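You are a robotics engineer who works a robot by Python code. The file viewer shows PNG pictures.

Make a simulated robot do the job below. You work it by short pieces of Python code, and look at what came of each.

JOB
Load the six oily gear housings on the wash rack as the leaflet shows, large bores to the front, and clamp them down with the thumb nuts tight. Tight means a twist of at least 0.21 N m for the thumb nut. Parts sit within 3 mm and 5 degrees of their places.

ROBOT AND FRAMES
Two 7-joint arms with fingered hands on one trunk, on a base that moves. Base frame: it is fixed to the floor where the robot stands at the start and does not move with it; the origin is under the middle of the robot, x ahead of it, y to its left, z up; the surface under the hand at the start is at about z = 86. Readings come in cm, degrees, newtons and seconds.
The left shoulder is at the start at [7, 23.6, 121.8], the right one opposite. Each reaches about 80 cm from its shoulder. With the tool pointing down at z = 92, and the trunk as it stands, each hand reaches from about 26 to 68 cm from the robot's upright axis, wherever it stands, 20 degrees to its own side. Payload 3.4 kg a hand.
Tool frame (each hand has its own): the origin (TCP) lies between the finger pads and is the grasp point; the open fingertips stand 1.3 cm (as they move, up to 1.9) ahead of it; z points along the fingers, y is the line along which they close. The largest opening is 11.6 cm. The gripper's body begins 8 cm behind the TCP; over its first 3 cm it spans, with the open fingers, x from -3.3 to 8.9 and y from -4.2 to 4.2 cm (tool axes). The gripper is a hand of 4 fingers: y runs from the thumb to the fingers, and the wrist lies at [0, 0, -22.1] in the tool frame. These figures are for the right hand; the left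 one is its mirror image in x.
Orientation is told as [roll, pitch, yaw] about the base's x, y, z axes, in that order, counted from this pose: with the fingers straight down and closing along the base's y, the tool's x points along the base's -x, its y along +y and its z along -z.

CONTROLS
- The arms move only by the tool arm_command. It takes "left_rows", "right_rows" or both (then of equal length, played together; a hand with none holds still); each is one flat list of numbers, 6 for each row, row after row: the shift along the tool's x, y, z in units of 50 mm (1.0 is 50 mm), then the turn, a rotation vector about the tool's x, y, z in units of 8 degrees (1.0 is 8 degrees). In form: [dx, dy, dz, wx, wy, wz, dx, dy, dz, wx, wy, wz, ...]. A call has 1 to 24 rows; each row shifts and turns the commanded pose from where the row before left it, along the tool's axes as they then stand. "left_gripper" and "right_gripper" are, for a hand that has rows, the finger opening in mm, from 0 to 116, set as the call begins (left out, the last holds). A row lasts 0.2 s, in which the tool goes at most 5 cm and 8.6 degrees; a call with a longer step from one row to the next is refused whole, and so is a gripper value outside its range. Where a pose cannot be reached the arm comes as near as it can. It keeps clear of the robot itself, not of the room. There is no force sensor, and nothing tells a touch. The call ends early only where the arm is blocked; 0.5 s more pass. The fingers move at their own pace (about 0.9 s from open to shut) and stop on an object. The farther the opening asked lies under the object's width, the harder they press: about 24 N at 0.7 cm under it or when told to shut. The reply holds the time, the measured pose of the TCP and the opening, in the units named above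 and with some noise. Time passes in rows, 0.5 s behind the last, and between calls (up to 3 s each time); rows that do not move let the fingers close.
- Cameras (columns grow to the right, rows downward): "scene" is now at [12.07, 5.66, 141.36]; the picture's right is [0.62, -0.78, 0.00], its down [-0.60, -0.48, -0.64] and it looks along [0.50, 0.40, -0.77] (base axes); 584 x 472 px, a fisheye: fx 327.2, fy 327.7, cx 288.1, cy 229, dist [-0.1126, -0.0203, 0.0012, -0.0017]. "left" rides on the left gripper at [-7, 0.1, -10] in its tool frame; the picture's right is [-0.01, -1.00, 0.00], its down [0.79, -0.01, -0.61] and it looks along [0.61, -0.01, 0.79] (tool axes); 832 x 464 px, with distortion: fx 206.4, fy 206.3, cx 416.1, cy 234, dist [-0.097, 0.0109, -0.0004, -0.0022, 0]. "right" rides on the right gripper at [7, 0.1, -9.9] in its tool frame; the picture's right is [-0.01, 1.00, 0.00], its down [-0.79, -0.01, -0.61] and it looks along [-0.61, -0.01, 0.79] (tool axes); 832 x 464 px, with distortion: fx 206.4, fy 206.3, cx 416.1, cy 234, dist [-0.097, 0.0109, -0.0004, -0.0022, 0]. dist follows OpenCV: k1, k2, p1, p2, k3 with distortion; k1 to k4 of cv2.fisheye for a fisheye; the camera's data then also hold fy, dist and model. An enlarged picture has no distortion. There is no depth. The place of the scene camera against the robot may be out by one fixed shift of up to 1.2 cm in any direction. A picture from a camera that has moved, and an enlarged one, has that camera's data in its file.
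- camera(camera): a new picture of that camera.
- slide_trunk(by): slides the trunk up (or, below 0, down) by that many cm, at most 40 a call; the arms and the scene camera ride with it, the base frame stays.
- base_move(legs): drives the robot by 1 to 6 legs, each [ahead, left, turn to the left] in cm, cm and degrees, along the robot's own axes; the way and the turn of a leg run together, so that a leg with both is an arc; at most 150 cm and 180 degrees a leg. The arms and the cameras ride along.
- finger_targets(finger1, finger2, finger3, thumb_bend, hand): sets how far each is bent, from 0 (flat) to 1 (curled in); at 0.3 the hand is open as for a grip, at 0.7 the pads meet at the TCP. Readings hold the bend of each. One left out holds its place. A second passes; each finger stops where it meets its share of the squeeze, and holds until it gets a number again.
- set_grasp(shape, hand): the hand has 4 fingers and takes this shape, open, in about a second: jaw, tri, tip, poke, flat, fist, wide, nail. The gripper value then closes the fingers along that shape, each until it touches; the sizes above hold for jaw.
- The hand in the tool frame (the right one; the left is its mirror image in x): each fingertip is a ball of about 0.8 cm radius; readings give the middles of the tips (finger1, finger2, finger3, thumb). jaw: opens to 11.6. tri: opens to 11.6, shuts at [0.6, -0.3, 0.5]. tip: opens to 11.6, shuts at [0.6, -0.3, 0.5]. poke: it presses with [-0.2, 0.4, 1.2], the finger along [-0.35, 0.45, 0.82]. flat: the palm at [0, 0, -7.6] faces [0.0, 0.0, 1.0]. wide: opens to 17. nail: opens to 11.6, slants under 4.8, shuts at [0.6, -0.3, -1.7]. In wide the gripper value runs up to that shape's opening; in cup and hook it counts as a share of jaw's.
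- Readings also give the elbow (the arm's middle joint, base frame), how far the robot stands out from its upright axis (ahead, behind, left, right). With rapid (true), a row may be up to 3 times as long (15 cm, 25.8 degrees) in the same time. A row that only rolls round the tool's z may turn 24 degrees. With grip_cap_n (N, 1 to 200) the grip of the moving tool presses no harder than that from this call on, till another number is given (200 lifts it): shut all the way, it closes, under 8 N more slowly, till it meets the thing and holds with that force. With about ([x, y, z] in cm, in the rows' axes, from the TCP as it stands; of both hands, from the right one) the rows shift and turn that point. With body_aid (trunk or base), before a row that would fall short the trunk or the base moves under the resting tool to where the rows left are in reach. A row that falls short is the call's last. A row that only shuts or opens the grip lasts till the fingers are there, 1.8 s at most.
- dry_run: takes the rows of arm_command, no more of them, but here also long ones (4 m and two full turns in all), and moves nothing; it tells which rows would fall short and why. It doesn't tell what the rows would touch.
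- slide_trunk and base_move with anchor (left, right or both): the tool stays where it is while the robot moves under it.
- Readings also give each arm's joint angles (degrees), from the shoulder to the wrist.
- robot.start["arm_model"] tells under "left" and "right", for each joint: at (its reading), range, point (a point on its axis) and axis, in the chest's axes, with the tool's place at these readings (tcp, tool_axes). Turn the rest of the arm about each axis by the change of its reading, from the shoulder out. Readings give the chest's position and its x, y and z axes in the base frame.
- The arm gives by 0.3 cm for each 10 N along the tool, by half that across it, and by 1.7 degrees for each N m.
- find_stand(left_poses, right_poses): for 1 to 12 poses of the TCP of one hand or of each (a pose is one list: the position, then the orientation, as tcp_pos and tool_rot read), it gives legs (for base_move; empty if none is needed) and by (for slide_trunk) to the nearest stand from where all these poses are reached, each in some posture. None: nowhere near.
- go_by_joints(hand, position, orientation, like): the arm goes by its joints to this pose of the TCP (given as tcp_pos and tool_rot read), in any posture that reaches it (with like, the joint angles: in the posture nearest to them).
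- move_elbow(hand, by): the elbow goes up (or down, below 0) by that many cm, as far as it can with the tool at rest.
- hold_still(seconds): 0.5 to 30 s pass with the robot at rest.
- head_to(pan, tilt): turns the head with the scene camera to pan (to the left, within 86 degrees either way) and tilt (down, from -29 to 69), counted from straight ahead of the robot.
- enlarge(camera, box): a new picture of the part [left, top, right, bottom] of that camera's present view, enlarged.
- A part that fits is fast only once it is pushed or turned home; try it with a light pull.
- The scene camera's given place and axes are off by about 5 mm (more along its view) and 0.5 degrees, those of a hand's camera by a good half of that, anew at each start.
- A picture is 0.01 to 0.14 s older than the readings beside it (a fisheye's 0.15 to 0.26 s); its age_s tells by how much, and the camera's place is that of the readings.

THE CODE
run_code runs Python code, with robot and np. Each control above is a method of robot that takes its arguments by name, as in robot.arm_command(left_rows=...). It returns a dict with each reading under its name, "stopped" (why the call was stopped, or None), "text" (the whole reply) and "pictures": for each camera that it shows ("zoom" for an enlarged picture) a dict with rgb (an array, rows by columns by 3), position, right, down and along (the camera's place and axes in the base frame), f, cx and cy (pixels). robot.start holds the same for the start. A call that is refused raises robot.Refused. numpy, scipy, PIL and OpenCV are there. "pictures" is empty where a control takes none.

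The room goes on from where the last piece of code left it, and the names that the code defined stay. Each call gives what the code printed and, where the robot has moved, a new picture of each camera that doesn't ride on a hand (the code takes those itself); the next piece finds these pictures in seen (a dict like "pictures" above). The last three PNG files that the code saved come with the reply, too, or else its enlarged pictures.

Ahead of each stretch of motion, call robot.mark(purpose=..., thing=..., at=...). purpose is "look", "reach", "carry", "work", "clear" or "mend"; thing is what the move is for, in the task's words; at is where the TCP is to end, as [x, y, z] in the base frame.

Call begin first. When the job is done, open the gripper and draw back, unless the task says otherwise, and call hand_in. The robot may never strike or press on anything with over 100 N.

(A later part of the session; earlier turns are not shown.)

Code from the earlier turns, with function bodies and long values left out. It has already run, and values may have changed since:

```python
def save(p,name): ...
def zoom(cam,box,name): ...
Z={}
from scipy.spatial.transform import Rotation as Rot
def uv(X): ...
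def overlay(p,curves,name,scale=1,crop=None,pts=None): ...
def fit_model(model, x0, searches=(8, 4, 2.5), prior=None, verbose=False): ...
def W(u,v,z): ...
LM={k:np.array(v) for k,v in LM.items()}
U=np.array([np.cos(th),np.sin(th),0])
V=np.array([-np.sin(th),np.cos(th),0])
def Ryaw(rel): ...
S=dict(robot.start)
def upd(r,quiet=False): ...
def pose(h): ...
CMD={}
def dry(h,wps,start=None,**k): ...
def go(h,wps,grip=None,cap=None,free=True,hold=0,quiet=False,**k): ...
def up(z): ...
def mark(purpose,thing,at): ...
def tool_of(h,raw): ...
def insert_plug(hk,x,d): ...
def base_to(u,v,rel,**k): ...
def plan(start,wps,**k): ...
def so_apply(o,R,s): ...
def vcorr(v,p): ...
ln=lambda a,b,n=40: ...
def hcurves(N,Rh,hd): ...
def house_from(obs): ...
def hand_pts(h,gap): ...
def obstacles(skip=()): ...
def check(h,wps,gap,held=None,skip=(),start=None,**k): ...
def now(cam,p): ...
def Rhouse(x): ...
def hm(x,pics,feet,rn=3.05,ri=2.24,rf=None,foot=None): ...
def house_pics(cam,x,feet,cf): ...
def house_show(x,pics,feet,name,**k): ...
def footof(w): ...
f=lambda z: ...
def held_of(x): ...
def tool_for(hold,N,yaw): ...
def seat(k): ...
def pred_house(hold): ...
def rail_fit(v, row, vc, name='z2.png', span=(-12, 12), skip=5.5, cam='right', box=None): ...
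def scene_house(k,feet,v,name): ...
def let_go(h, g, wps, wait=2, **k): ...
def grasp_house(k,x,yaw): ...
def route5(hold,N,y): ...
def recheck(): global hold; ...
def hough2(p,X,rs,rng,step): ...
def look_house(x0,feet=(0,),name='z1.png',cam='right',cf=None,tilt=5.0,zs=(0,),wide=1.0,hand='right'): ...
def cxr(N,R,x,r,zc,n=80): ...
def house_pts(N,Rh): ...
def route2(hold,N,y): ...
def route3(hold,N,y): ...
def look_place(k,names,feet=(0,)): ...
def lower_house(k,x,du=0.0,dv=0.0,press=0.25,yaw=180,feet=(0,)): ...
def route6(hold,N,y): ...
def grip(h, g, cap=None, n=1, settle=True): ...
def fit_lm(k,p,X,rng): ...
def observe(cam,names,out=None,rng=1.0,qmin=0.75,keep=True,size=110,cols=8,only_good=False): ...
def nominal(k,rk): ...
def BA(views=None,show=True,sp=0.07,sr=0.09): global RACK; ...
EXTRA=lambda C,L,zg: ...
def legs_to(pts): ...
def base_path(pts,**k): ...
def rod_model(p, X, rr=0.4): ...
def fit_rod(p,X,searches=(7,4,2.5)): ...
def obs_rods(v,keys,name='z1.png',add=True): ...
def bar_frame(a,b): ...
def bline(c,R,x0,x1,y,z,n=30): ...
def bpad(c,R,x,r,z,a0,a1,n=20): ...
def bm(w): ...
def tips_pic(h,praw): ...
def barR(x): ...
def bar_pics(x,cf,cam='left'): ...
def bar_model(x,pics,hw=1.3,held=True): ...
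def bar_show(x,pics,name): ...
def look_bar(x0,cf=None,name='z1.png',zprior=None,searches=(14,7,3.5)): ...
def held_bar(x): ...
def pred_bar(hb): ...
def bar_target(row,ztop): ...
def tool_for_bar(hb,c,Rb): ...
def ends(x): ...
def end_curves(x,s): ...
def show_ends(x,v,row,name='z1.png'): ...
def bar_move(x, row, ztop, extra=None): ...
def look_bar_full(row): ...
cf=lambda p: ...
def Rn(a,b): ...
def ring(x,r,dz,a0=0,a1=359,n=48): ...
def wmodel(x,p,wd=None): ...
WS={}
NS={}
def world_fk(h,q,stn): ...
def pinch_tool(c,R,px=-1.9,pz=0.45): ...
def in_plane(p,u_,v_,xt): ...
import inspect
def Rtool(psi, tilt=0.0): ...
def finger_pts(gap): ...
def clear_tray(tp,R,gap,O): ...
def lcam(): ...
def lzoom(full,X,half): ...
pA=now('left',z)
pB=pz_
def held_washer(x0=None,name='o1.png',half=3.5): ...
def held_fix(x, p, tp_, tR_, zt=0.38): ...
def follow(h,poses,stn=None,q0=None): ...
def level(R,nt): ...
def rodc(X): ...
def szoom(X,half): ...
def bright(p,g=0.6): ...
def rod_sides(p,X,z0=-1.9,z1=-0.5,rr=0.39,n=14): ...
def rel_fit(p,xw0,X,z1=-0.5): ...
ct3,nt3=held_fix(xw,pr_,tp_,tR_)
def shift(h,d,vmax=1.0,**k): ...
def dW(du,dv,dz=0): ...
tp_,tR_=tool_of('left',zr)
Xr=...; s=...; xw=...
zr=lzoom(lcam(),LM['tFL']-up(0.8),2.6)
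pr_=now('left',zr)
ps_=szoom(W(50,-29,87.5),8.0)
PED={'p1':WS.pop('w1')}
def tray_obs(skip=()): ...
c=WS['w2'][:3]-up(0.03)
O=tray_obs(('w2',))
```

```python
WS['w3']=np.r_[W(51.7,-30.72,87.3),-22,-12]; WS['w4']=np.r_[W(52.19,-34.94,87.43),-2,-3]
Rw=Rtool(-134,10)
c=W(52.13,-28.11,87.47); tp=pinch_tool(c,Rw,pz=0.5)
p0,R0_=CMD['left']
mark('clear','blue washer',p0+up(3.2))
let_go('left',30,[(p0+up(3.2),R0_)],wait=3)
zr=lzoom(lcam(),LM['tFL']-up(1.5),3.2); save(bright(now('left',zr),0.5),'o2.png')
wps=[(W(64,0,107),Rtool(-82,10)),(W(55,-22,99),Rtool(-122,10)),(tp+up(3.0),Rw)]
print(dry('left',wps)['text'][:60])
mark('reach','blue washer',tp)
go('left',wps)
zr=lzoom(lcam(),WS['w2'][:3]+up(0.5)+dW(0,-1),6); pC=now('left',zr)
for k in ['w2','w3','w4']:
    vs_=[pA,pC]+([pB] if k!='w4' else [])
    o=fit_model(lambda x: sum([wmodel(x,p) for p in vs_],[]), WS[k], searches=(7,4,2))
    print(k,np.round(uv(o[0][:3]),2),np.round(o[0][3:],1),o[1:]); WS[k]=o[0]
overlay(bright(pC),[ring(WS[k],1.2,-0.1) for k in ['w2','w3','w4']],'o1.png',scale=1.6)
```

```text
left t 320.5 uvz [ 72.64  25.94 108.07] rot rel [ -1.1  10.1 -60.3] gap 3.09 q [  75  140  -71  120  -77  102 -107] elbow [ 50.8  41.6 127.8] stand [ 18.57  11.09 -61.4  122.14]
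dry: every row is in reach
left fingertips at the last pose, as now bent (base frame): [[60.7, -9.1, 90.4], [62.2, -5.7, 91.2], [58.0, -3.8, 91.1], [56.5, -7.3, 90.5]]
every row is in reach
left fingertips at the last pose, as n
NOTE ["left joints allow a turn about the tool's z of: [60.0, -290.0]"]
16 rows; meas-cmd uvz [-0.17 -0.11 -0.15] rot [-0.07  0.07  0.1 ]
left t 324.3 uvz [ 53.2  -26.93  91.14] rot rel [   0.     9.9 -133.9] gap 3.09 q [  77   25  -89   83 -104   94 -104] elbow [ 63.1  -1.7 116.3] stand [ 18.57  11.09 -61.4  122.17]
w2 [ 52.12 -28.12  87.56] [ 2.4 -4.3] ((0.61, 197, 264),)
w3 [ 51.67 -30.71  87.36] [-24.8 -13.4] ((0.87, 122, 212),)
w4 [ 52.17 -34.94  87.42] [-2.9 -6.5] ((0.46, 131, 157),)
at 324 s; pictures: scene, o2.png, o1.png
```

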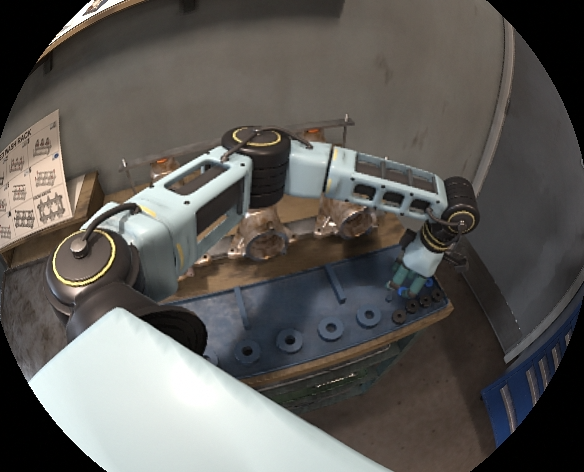

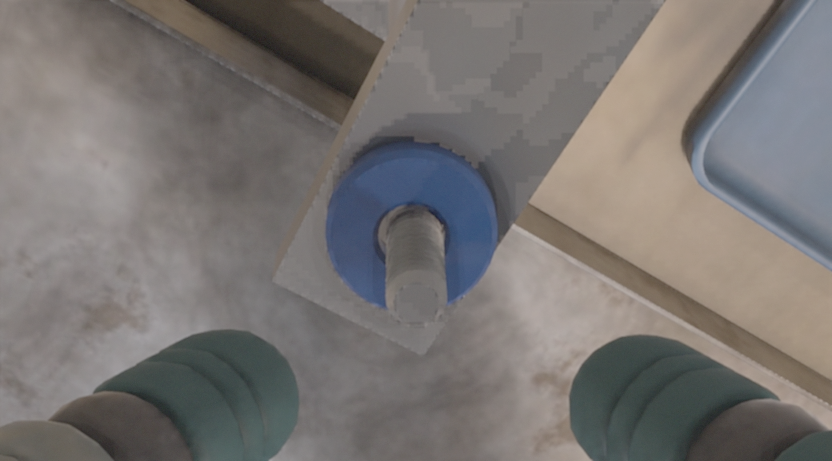

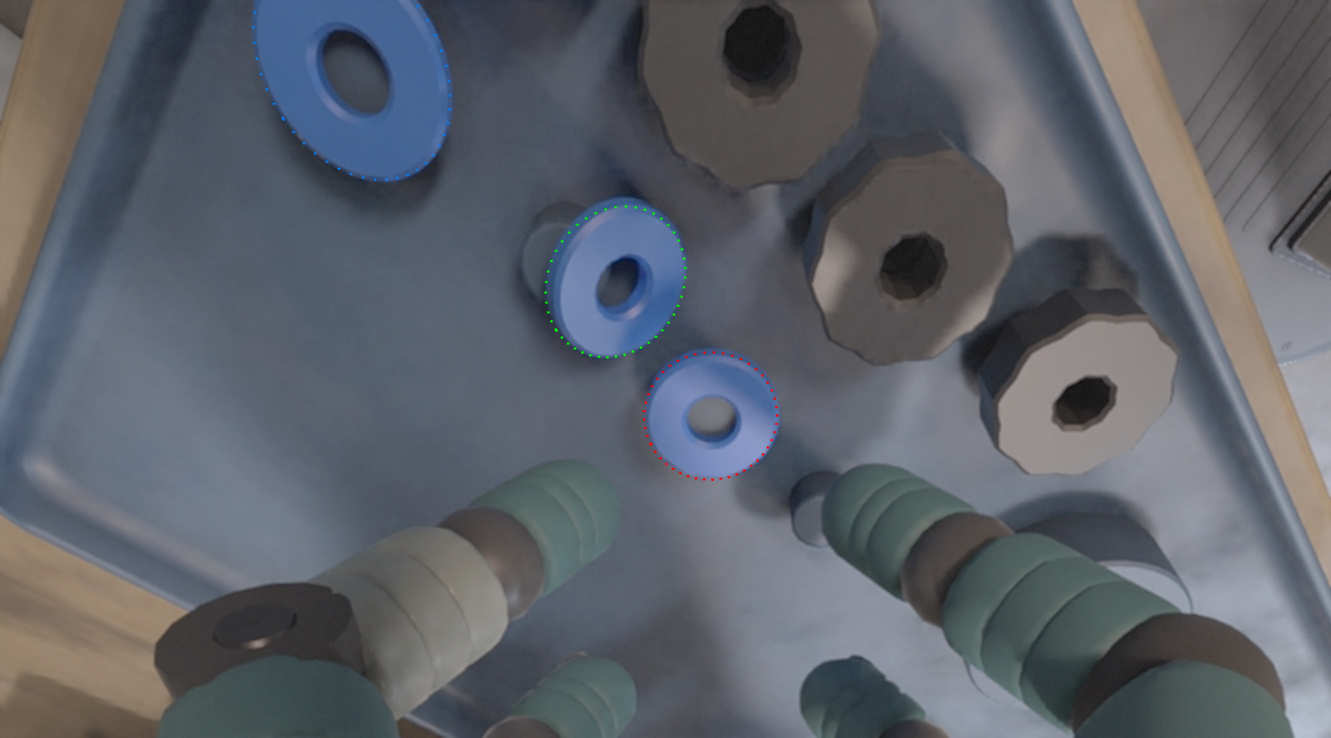

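```python
def offs(h='left',n=6):
    P=[];Rr=[]
    for i in range(n):
        r=robot.camera(camera=h); upd(r); p_,R_=pose(h); P.append(p_); Rr.append(Rot.from_matrix(R_@CMD[h][1].T).as_rotvec())
    return np.mean(P,0)-CMD[h][0], np.degrees(np.mean(Rr,0)), np.std(P,0)
d,dr,sd=offs(); print(np.round(d,2),np.round(dr,2),np.round(sd,2))
c=np.r_[WS['w2'][:2],87.48]; tp=pinch_tool(c,Rw,pz=0.5)-d*0.8
go('left',[(tp,Rw,1.5)])
grip('left',17,cap=6,n=5)
zr=lzoom(lcam(),c,4.5); save(bright(now('left',zr)),'o2.png')
ft=np.array(S['left_fingertips'])
if ft[0,1]-ft[3,1]>3.4:
    mark('carry','blue washer',LM['tBL']+up(1))
    go('left',[(tp+up(2.4),Rw,0.8)])
    raw,p,x,tp_,tR_=held_washer()
    o=fit_model(lambda x:wmodel(x,p),x,searches=(14,8,4,2.5)); x=o[0]
    ct,nt=held_fix(x,p,tp_,tR_)
    print(np.round(uv(x[:3]),2),np.round(x[3:],1),o[1:], 'in tool',np.round(tR_.T@(x[:3]-tp_),2),np.round(ct,2),np.round(nt,2))
    overlay(bright(p),[m[1] for m in wmodel(x,p)],'o1.png',scale=1.3)
```

```text
[-0.12 -0.16 -0.15] [-0.09  0.04  0.1 ] [0. 0. 0.]
NOTE ["left joints allow a turn about the tool's z of: [60.0, -290.0]"]
3 rows; meas-cmd uvz [-0.21  0.04 -0.03] rot [-0.07  0.07  0.2 ]
left t 326.3 uvz [ 53.28 -26.71  88.39] rot rel [   0.     9.9 -133.8] gap 3.09 q [  75   25  -90   82 -106   91 -105] elbow [ 62.7  -1.6 115.4] stand [ 18.57  11.09 -61.4  122.17]
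gap 1.94 tips [[-1.96, 1.53, 0.42], [1.93, 1.27, 0.3], [1.92, -1.34, 0.31], [-1.86, -1.95, 0.54]]
NOTE ["left joints allow a turn about the tool's z of: [60.0, -290.0]"]
4 rows; meas-cmd uvz [-0.02  0.04 -0.01] rot [-0.14  0.14  0.2 ]
left t 329.3 uvz [ 53.47 -26.71  90.81] rot rel [   0.     9.8 -133.8] gap 1.85 q [  77   26  -89   83 -104   94 -105] elbow [ 63.   -1.4 116.3] stand [ 18.57  11.09 -61.4  122.17]
[ 52.31 -27.94  89.61] [0. 1.] ((0.29, 31, 41),) in tool [-1.86 -0.13  0.84] [-2.07 -0.11  0.38] [ 0.18  0.01 -0.98]
at 329 s; pictures: scene, o2.png, o1.png
```

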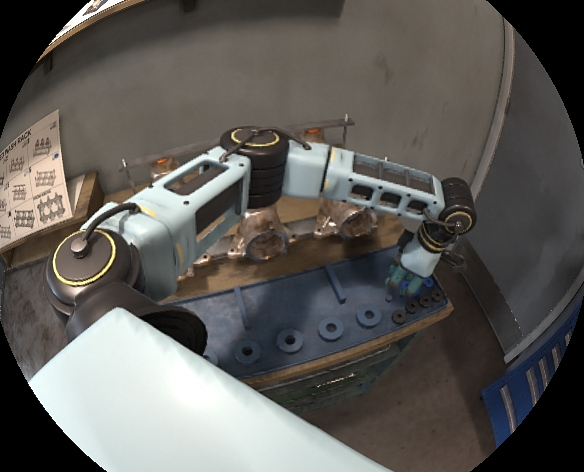

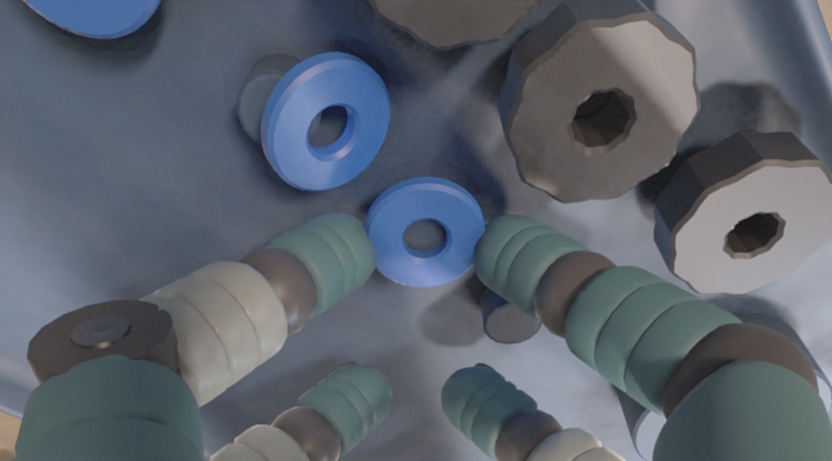

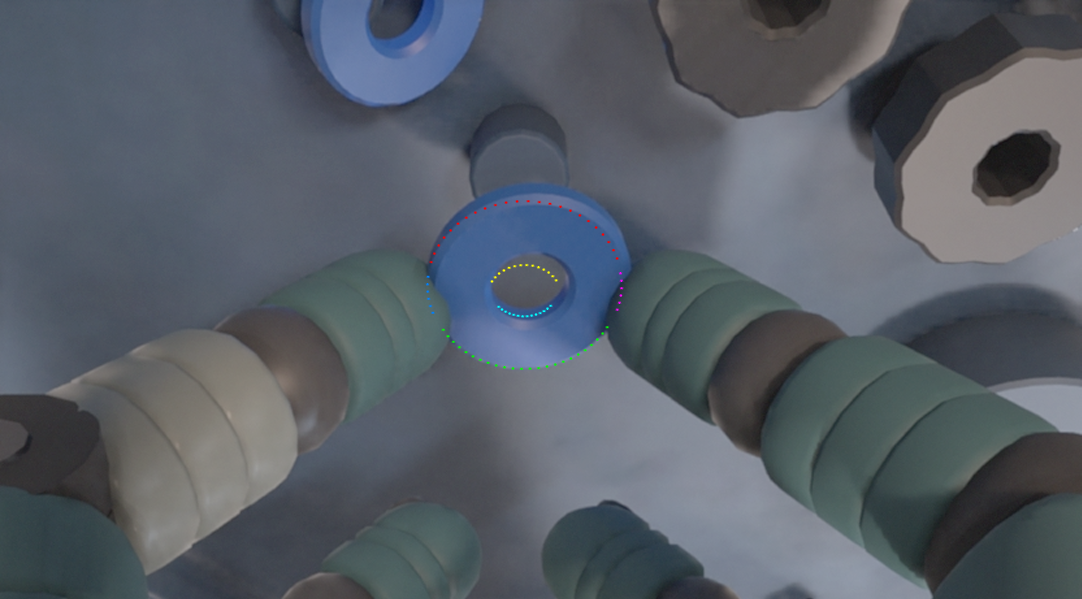

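```python
def fit_held(p,tp_,tR_,c0=(-1.9,0,0.38)):
    best=None
    for dx in(-0.4,-0.2,0,0.2,0.4):
        for ty in (-8,0,8):
            x0=np.r_[tp_+tR_@(np.array(c0)+[dx,0,0]),ty,0]
            try: o=fit_model(lambda x:wmodel(x,p),x0,searches=(9,5,2.5))
            except Exception: continue
            sc=o[1][1]-20*o[1][0]
            if best is None or sc>best[0]: best=(sc,o)
    return best[1]
o=fit_held(p,tp_,tR_,(-2.0,-0.2,0.38)); x=o[0]
ct,nt=held_fix(x,p,tp_,tR_)
print(np.round(uv(x[:3]),2),np.round(x[3:],1),o[1:], 'in tool',np.round(tR_.T@(x[:3]-tp_),2),np.round(ct,2),np.round(nt,2))
overlay(bright(p),[m[1] for m in wmodel(x,p)],'o1.png',scale=1.3)
PED['p2']=WS.pop('w2')
R=level(Rtool(-60,10),nt); t_=LM['tBL']+up(1.6)-R@ct
wps=[(W(56,-22,100),Rtool(-122,10)),(W(68,-2,108),Rtool(-85,10)),(t_+up(1.0)+dW(-2.5,-2.5),R),(t_,R,2.0)]
Q=follow('left',plan(CMD['left'],wps)); print(np.round(Q[::2],0))
check('left',wps,2.0)
print(np.round(uv(t_),2), Rot.from_matrix(Ryaw(-60).T@R).as_rotvec(degrees=True))
r=dry('left',wps)
```

```text
[ 51.97 -28.21  90.05] [-0.7 -6.2] ((0.31, 58, 75),) in tool [-2.21 -0.18  0.34] [-2.19 -0.19  0.38] [ 0.11 -0.09 -0.99]
[[  78.   27.  -88.   83. -103.   95. -104.    0.]
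 [  82.   35.  -84.   93.  -98.  101.  -96.    0.]
 [  84.   49.  -80.  104.  -92.  106.  -86.    0.]
 [  85.   65.  -77.  113.  -86.  109.  -80.    0.]
 [  87.   81.  -74.  117.  -82.  112.  -78.    0.]
 [  88.   95.  -74.  115.  -82.  112.  -87.    0.]
 [  88.  104.  -75.  106.  -85.  111.  -99.    0.]
 [  88.  107.  -75.   92.  -88.  111. -111.    0.]
 [  87.  105.  -73.   72.  -93.  112. -123.    0.]
 [  86.  101.  -71.   59.  -97.  111. -132.    0.]]
20 rows; near: {'rodBL': (1.1, [91, 26, 108]), 'H2': (3.3, [60, -16, 102]), 'H3': (3.6, [68, -2, 108]), 'wallshelf': (3.2, [91, 25, 108]), 'riser': (1.5, [92, 26, 108])}
[ 92.25  26.49 107.51] [4.91 6.1  0.43]
dry: every row is in reach
left fingertips at the last pose, as now bent (base frame): [[79.6, 57.0, 106.6], [76.5, 59.2, 107.1], [75.0, 57.4, 107.3], [77.4, 54.4, 106.9]]
at 329 s; pictures: scene, o1.png
```

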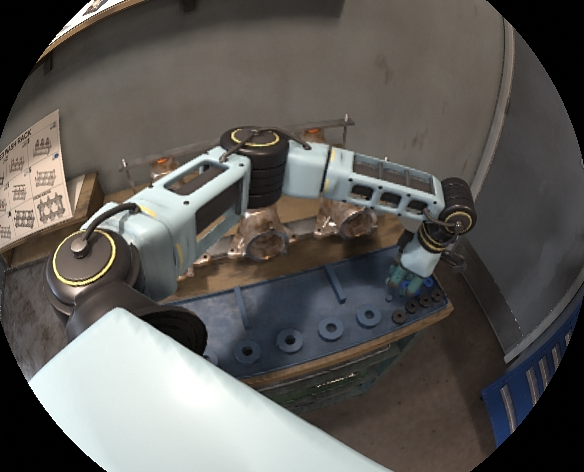

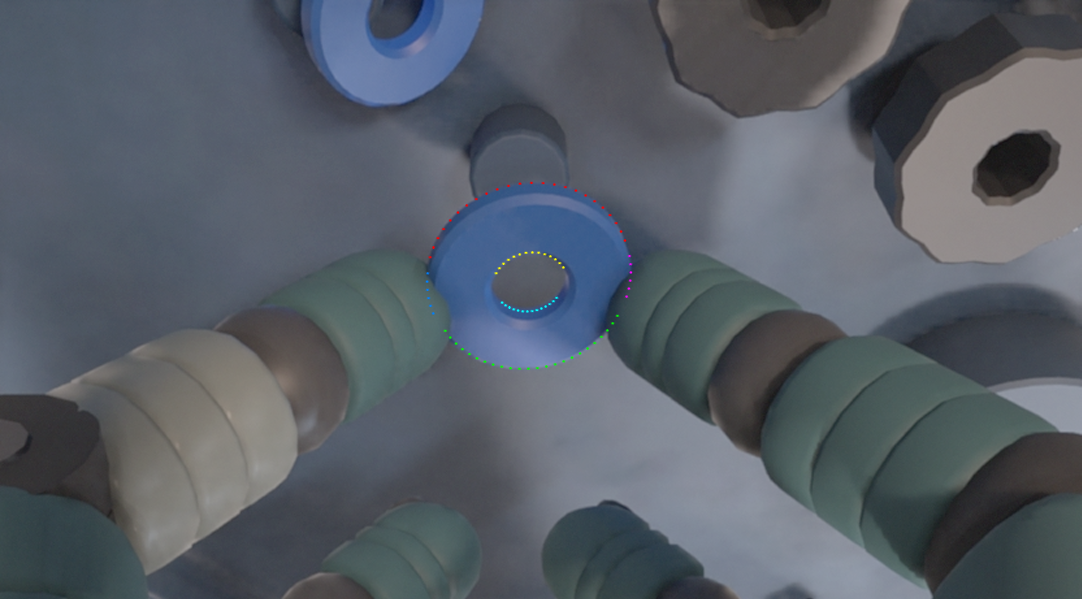

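```python
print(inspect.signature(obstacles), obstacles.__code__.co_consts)
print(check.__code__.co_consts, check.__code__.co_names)
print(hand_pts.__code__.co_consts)
try:
    for k,v_ in EXTRA.items():
        A_=np.array([uv(q) for q in v_]); print(k,A_.min(0),A_.max(0))
except Exception as e: print(e,type(EXTRA))
```

```text
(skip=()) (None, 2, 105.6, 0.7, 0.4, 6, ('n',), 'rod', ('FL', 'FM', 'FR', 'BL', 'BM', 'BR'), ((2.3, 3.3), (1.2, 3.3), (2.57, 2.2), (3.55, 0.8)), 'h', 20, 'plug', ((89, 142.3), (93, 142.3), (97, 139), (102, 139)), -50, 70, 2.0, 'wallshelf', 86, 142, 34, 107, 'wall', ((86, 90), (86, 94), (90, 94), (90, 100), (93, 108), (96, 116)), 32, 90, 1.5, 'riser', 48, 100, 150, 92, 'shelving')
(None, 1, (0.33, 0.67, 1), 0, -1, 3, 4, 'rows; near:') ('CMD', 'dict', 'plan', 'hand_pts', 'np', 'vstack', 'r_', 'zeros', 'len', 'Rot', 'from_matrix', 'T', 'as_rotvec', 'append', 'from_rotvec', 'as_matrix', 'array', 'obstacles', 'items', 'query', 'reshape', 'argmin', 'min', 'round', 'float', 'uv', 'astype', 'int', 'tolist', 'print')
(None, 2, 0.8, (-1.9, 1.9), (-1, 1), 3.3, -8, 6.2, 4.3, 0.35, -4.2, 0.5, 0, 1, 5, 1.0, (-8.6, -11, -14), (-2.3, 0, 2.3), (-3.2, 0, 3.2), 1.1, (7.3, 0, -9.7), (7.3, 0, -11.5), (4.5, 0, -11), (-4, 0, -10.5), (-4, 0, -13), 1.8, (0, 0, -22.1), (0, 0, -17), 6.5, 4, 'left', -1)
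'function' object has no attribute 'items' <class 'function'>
at 329 s; pictures: none, as the robot has not moved
```

```python
r=robot.camera(camera='scene'); upd(r)
zs_=zoom('scene',[10,90,170,250],'o1.png'); ps_=now('scene',zs_)
cur=[]
for v_ in (32,38,44):
    cur.append(np.array([W(u_,v_,z_) for u_,z_ in [(86,90),(86,92),(86,94),(88,94),(90,94),(90,97),(90,100),(91.5,104),(93,108),(94.5,112),(96,116)]]))
overlay(bright(ps_,0.8),cur,'o1.png',scale=1.8)
print([ (k, type(v_)) for k,v_ in Z.items()])
```

```text
[('nuts', <class 'dict'>), ('plugsL', <class 'dict'>), ('rackL', <class 'dict'>), ('r_nuts', <class 'dict'>), ('r_left', <class 'dict'>), ('r_rackR', <class 'dict'>), ('s_w', <class 'dict'>), ('r_w', <class 'dict'>), ('s_rackR', <class 'dict'>), ('r_rackL', <class 'dict'>), ('s_rackM', <class 'dict'>), ('l_plugs', <class 'dict'>), ('r_base', <class 'dict'>), ('l_base', <class 'dict'>), ('s_low', <class 'dict'>), ('s_low2', <class 'dict'>), ('r_low2', <class 'dict'>), ('s_h1', <class 'dict'>), ('l_h1', <class 'dict'>), ('s_h2', <class 'dict'>), ('s_h3', <class 'dict'>), ('r_h', <class 'dict'>), ('l_h2', <class 'dict'>), ('s_shelf', <class 'dict'>), ('l_shelf', <class 'dict'>), ('l_back', <class 'dict'>), ('s_top1', <class 'dict'>), ('s_top2', <class 'dict'>), ('r_top', <class 'dict'>), ('s_p1', <class 'dict'>), ('r_p5', <class 'dict'>), ('s_p5', <class 'dict'>), ('r_hole', <class 'dict'>), ('l_gap', <class 'dict'>), ('l_under', <class 'dict'>), ('r_gap', <class 'dict'>), ('c_w', <class 'dict'>), ('c_w3', <class 'dict'>), ('s3_h1', <class 'dict'>), ('s3_h4', <class 'dict'>), ('s3_h2', <class 'dict'>), ('s3_tFL', <class 'dict'>), ('s3_tBL', <class 'dict'>), ('s4_h1', <class 'dict'>), ('s4_h4', <class 'dict'>), ('s7', <class 'dict'>), ('rt_FL', <class 'dict'>), ('sA_bar',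 <class 'dict'>), ('lA_bar', <class 'dict'>), ('sA_w', <class 'dict'>), ('w_hover', <class 'dict'>), ('w_low1', <class 'dict'>)]
at 329 s; pictures: o1.png
```

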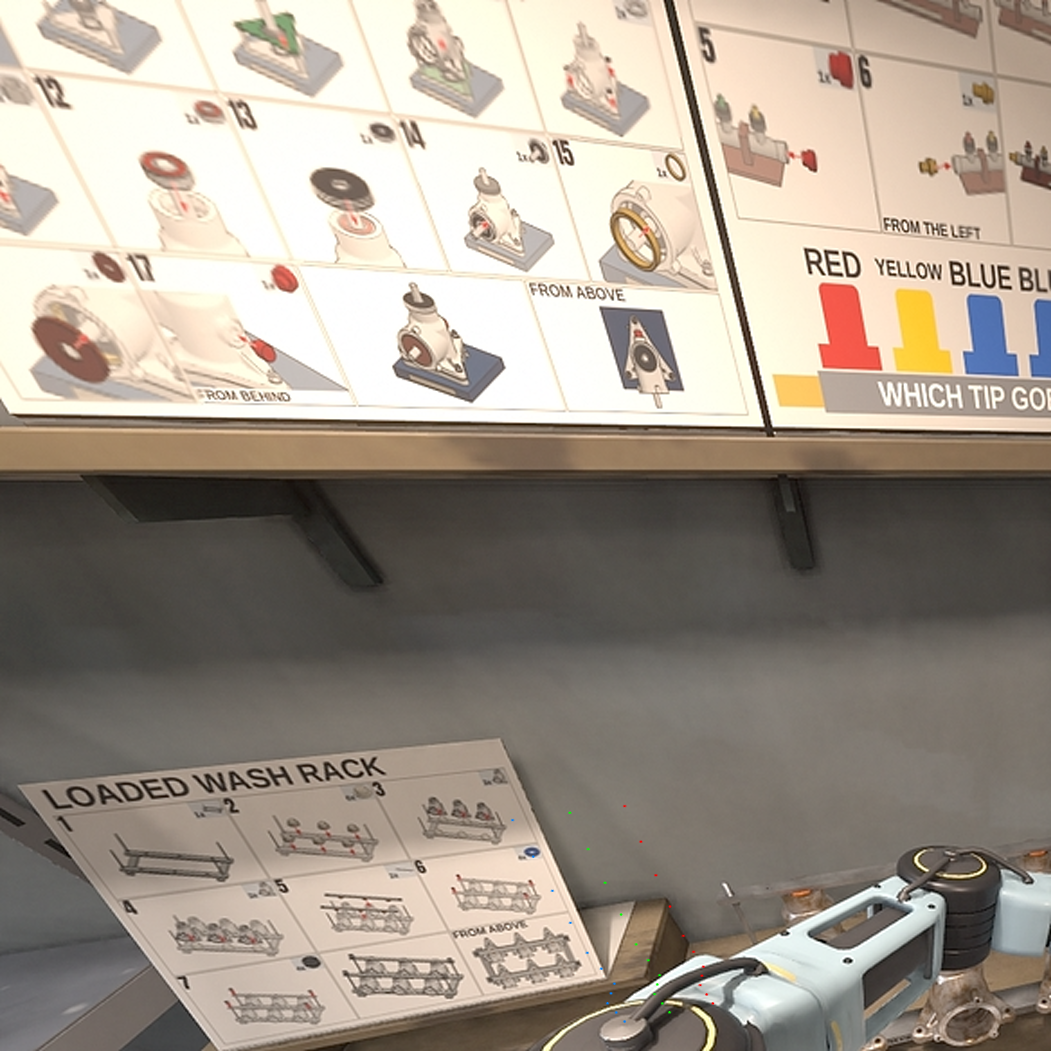

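```python
t_=LM['tBL']+up(1.3)-R@ct
wps=[(W(56,-22,100),Rtool(-122,10)),(W(68,-2,108),Rtool(-85,10)),(t_+up(0.9)+dW(-2.5,-2.5),R),(t_,R,2.0)]
mark('carry','blue washer',LM['tBL']-up(0.8)-R@ct)
go('left',wps)
def look_rod_washer(nm,ct,z1=-0.7,half=2.4):
    X=LM[nm]
    zr=lzoom(lcam(),X-up(0.2),half); p=now('left',zr)
    tp_,tR_=tool_of('left',zr)
    o=fit_held(p,tp_,tR_,ct); xw=o[0]
    ct2,nt2=held_fix(xw,p,tp_,tR_); cw=tp_+tR_@ct2
    s=rod_sides(p,X)[1]
    o2=fit_model(lambda a:rod_sides(p,X+a[0]*s,z1=z1,rr=a[1])[0],[0,0.38],searches=(12,6,3))
    Xr=X+o2[0][0]*s
    print('washer',np.round(uv(xw[:3]),2),np.round(xw[3:],1),o[1],'tool',np.round(tR_.T@(xw[:3]-tp_),2),'fixed',np.round(uv(cw),2))
    print('rod',np.round(uv(Xr),2),o2,'lateral',round((Xr-cw)@s,2),'along',round((Xr-cw)@np.cross([0,0,1],s),2))
    overlay(bright(p,0.5),[m[1] for m in wmodel(xw,p)]+[m[1] for m in rod_sides(p,Xr,z1=z1,rr=o2[0][1])[0]]+rodc(Xr),'o1.png',scale=1.3)
    return cw,Xr,ct2,nt2,s
cw,Xr,ct2,nt2,s=look_rod_washer('tBL',ct,z1=-0.9)
ps_=szoom(LM['tBL']+up(0.3),3.0)
overlay(bright(ps_),[ring(np.r_[cw,0,0],1.2,0)]+rodc(Xr),'o2.png',scale=1.6)
```

```text
NOTE ["left joints allow a turn about the tool's z of: [30.0, -300.0]"]
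20 rows; meas-cmd uvz [-0.02  0.28 -0.15] rot [-0.05  0.14  0.11]
left t 334.3 uvz [ 92.24  26.77 107.06] rot rel [ -5.1   6.1 -60.6] gap 1.72 q [  66  102  -60   56  -90  106 -134] elbow [ 65.4  31.3 124.5] stand [ 18.57  11.09 -61.4  121.74]
numpy/_core/fromnumeric.py:3860: RuntimeWarning: Mean of empty slice.
  return _methods._mean(a, axis=axis, dtype=dtype,
numpy/_core/_methods.py:144: RuntimeWarning: invalid value encountered in scalar divide
  ret = ret.dtype.type(ret / rcount)
washer [81.5  35.39 73.62] [74.1 53.6] (0.07, 6, 6) tool [ 9.19 -2.06 34.89] fixed [ 93.45  23.96 106.35]
rod [ 93.1   24.51 105.31] (array([0.01, 0.39]), (0.14, 22, 26)) lateral -0.13 along -0.63
at 334 s; pictures: scene, o1.png, o2.png
```

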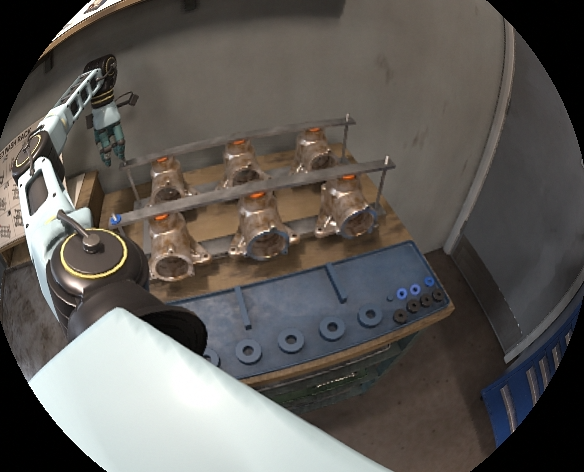

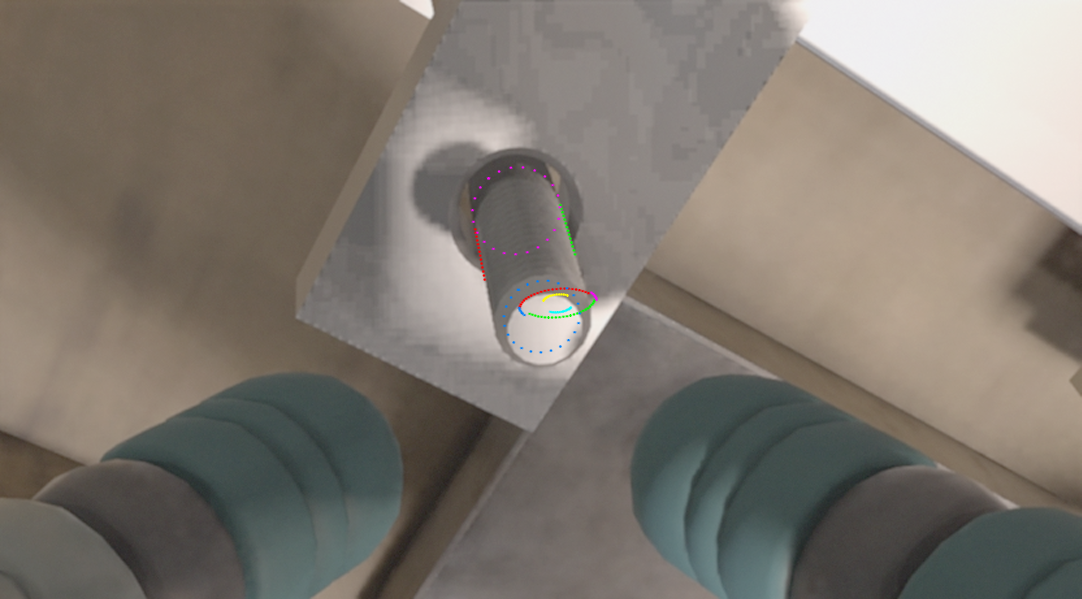

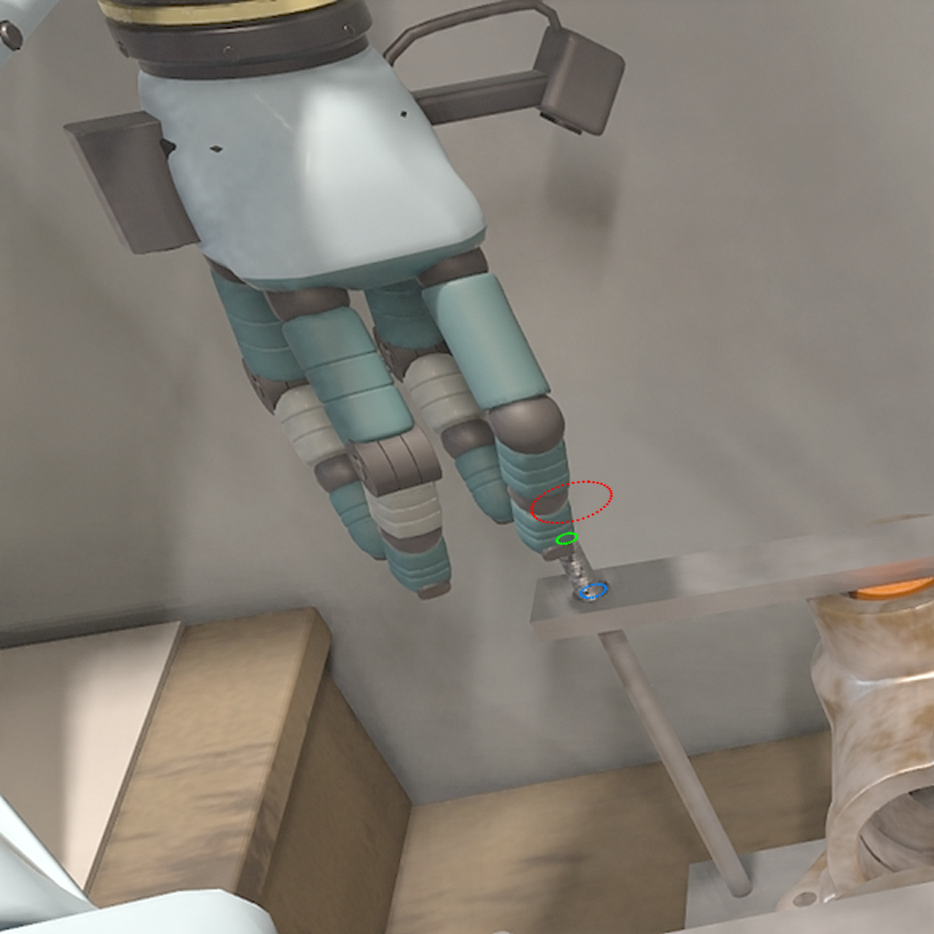

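```python
print(S['left_fingertips'],S['left_bend'])
ps_=szoom(W(50,-29,87.5),8.0)
overlay(bright(ps_),[ring(WS[k],1.2,-0.1) for k in ['w3','w4']]+[ring(PED[k],0.7,-0.25) for k in PED],'o1.png',scale=2)
```

```text
[[-1.87, 1.52, 0.46], [1.9, 1.6, 0.41], [1.98, -1.7, 0.5], [-1.98, -1.69, 0.5]] [0.64, 0.64, 0.64, 0.64]
at 334 s; pictures: o1.png
```

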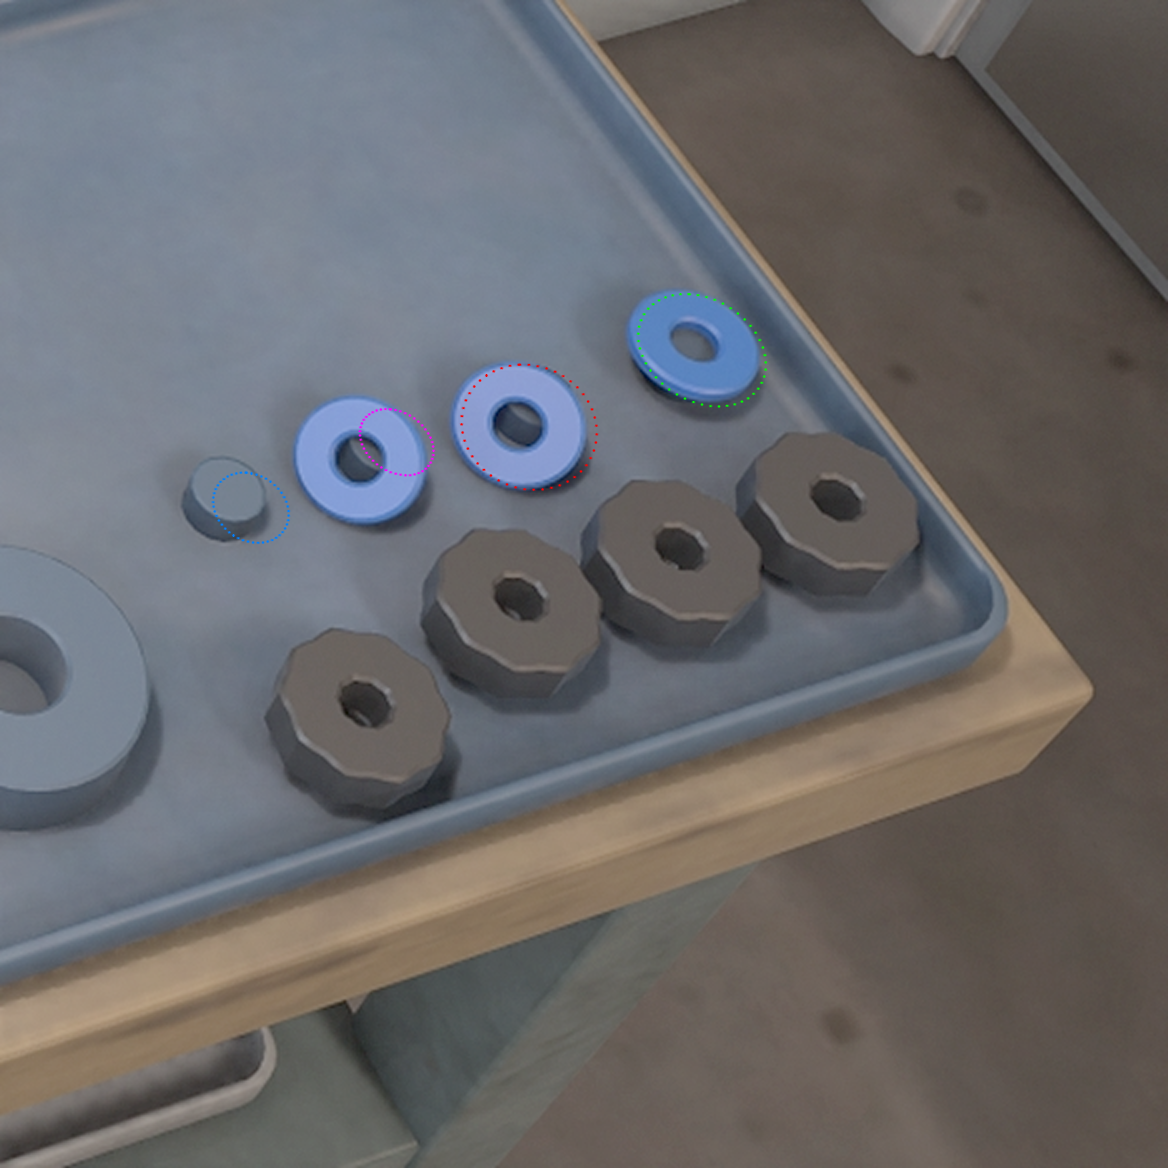

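```python
x0=WS['w3'].copy(); x0[:3]=W(51.7,-27.3,87.33)
o=fit_model(lambda x:wmodel(np.r_[x[:2],87.33,x[2:]],ps_),np.r_[x0[:2],x0[3:]],searches=(14,8,4,2.5)); print(np.round(uv(np.r_[o[0][:2],87.33]),2),o)
o3=fit_model(lambda x:wmodel(np.r_[x[:2],87.33,x[2:]],ps_),np.r_[WS['w3'][:2],x0[3:]],searches=(14,8,4,2.5)); print(np.round(uv(np.r_[o3[0][:2],87.33]),2),o3)
WS['w2']=np.r_[o[0][:2]+(WS['w3'][:2]-o3[0][:2]),87.33,WS['w3'][3:]]
print(np.round(uv(WS['w2'][:3]),2), 'normal w3',np.round([ (Rn(*WS['w3'][3:])@[0,0,1])@e for e in (U,V,[0,0,1])],2))
Rw=Rtool(-136,10)
def ball_tool(c,R,gap,which='thumb'):
    y=(gap/2+0.8)*(-1 if which=='thumb' else 1)
    return c-R@np.array([-1.9,y,0.5])
tp=ball_tool(W(51.95,-27.7,88.2),Rw,3.0)
print(np.round(uv(tp),2))
wps=[(CMD['left'][0]+up(1.5)+dW(-2.5,-2.5),CMD['left'][1]),(W(68,-2,108),Rtool(-85,10)),(W(57,-23,99),Rtool(-124,10)),(tp+up(3.0),Rw)]
r=dry('left',wps)
mark('mend','blue washer',tp)
go('left',wps,grip=30,cap=200)
zr=lzoom(lcam(),W(51.8,-29,87.8),6); pD=now('left',zr)
overlay(bright(pD),[ring(WS[k],1.2,-0.1) for k in ['w2','w3','w4']]+[ring(np.r_[PED[k][:2],87.28,0,0],0.7,0) for k in PED],'o1.png',scale=1.8)
```

```text
[ 52.02 -27.24  87.33] (array([ 58.25,  -7.4 , -25.25, -20.19]), (0.27, 85, 88))
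[ 51.78 -30.54  87.33] (array([ 59.17, -10.58, -29.51, -19.61]), (0.22, 64, 88))
[ 51.92 -27.4   87.33] normal w3 [-0.22  0.42  0.88]
[ 54.83 -28.11  89.02]
dry: every row is in reach
left fingertips at the last pose, as now bent (base frame): [[61.9, -9.5, 91.2], [63.5, -6.2, 91.9], [60.5, -4.7, 91.8], [58.9, -8.1, 91.2]]
NOTE ["left joints allow a turn about the tool's z of: [60.0, -290.0]"]
19 rows; meas-cmd uvz [ 0.08 -0.02 -0.13] rot [-0.21  0.22  0.3 ]
left t 339.4 uvz [ 54.91 -28.13  91.89] rot rel [   0.     9.7 -135.7] gap 2.98 q [  78   25  -88   79 -103   94 -110] elbow [ 62.9  -1.9 116.8] stand [ 18.57  11.09 -61.4  121.96]
at 339 s; pictures: scene, o1.png
```

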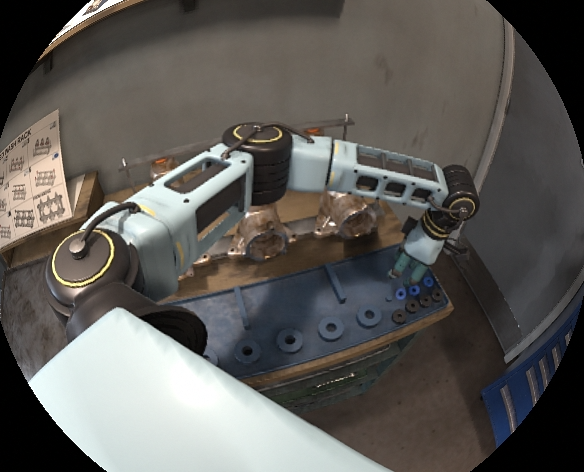

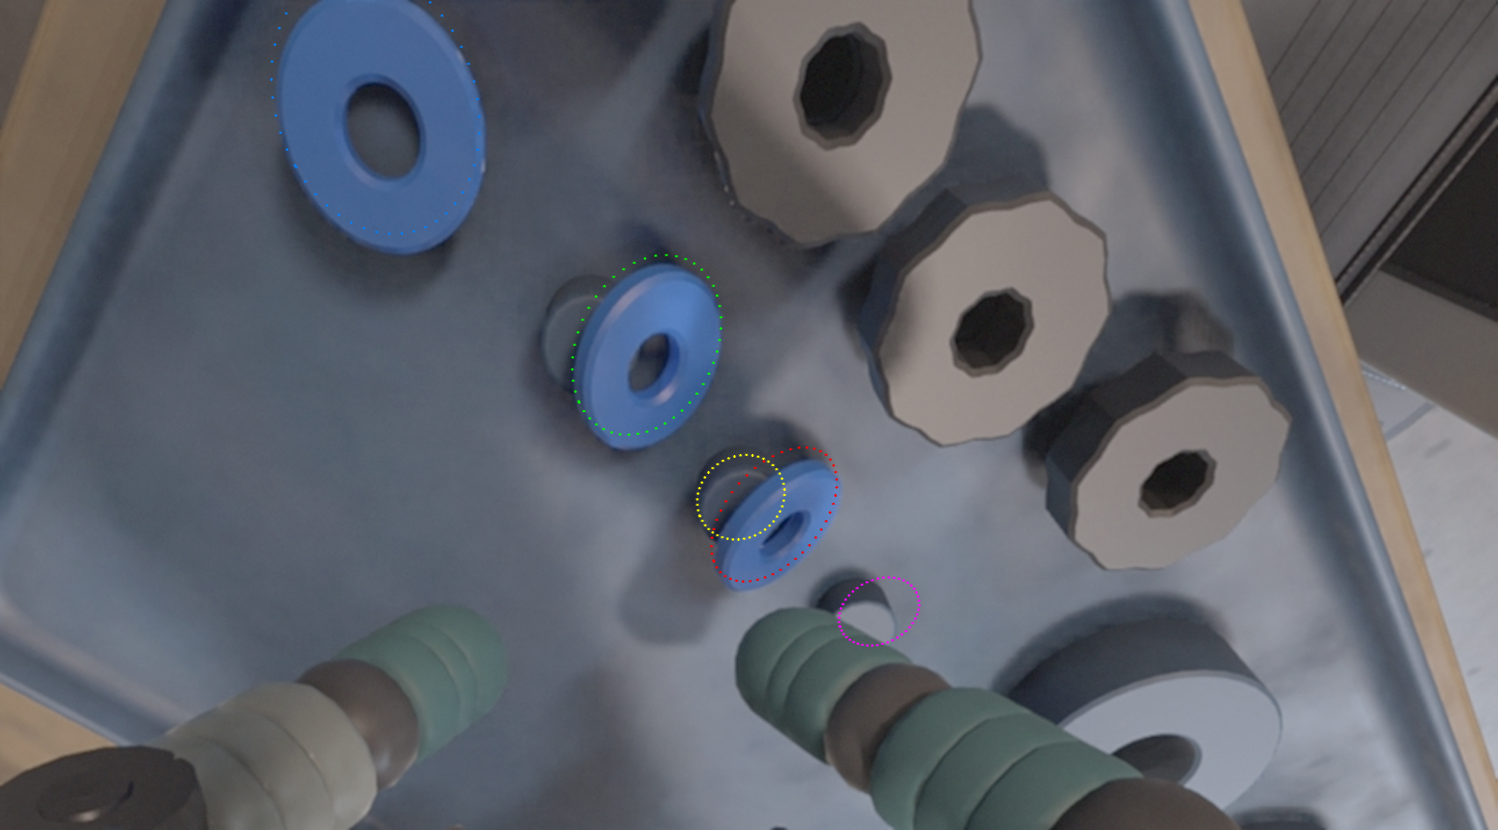

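```python
def shifted(p,d):
    q=dict(p); q['position']=list(np.array(p['position'])+np.array(d)); return q
def retarget(ms,p,d):   # move curves instead of the camera
    out=[]
    for m in ms:
        o=dict(m[2]); 
        if 'inner' in o: o['inner']=o['inner']-d
        out.append((p,m[1]-d,o))
    return out
def register(p,names,sig=0.12,searches=(12,7,4,2.5)):
    o=fit_model(lambda d: sum([retarget(wmodel(WS[k],p),p,np.array(d)) for k in names],[]),[0,0,0],searches=searches,prior=lambda d:np.array(d)/sig)
    return shifted(p,o[0]),o
try:
    pDr,o=register(pD,['w3','w4']); print(o)
    psr,o=register(ps_,['w3','w4']); print(o)
except Exception as e:
    import traceback; traceback.print_exc()
o=fit_model(lambda x: wmodel(x,pDr)+wmodel(x,psr),WS['w2'],searches=(12,7,4,2.5)); WS['w2']=o[0]
def nrm(x): 
    n=Rn(*x[3:5])@np.array([0,0,1.]); return np.array([n@U,n@V,n[2]])
for k in ['w2','w3']:
    n=nrm(WS[k]); print(k,np.round(uv(WS[k][:3]),2),'tilt',round(np.degrees(np.arccos(n[2]))),'fall dir',round(np.degrees(np.arctan2(n[1],n[0]))))
print(o[1:])
cur=[ring(WS[k],1.2,-0.1) for k in ['w2','w3','w4']]
PC={'p1':W(52.13,-24.8,87.3),'p2':W(52.13,-28.15,87.3),'p3':W(52.15,-31.53,87.3)}
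cur+=[ring(np.r_[c_,0,0],0.65,0) for c_ in PC.values()]+[ring(np.r_[c_,0,0],0.65,-0.75) for c_ in PC.values()]
overlay(bright(pDr,0.5),cur,'o1.png',scale=4,crop=(270,130,540,370))
overlay(bright(psr,0.6),cur,'o2.png',scale=4,crop=(70,130,400,290))
```

```text
(array([-0.03, -0.16, -0.12]), (0.92, 94, 166))
(array([ 0.4 , -0.52, -0.75]), (0.41, 148, 179))
w2 [ 51.9  -27.39  87.38] tilt 35 fall dir 109
w3 [ 51.67 -30.71  87.36] tilt 28 fall dir 118
((0.27, 139, 161),)
at 339 s; pictures: o1.png, o2.png
```

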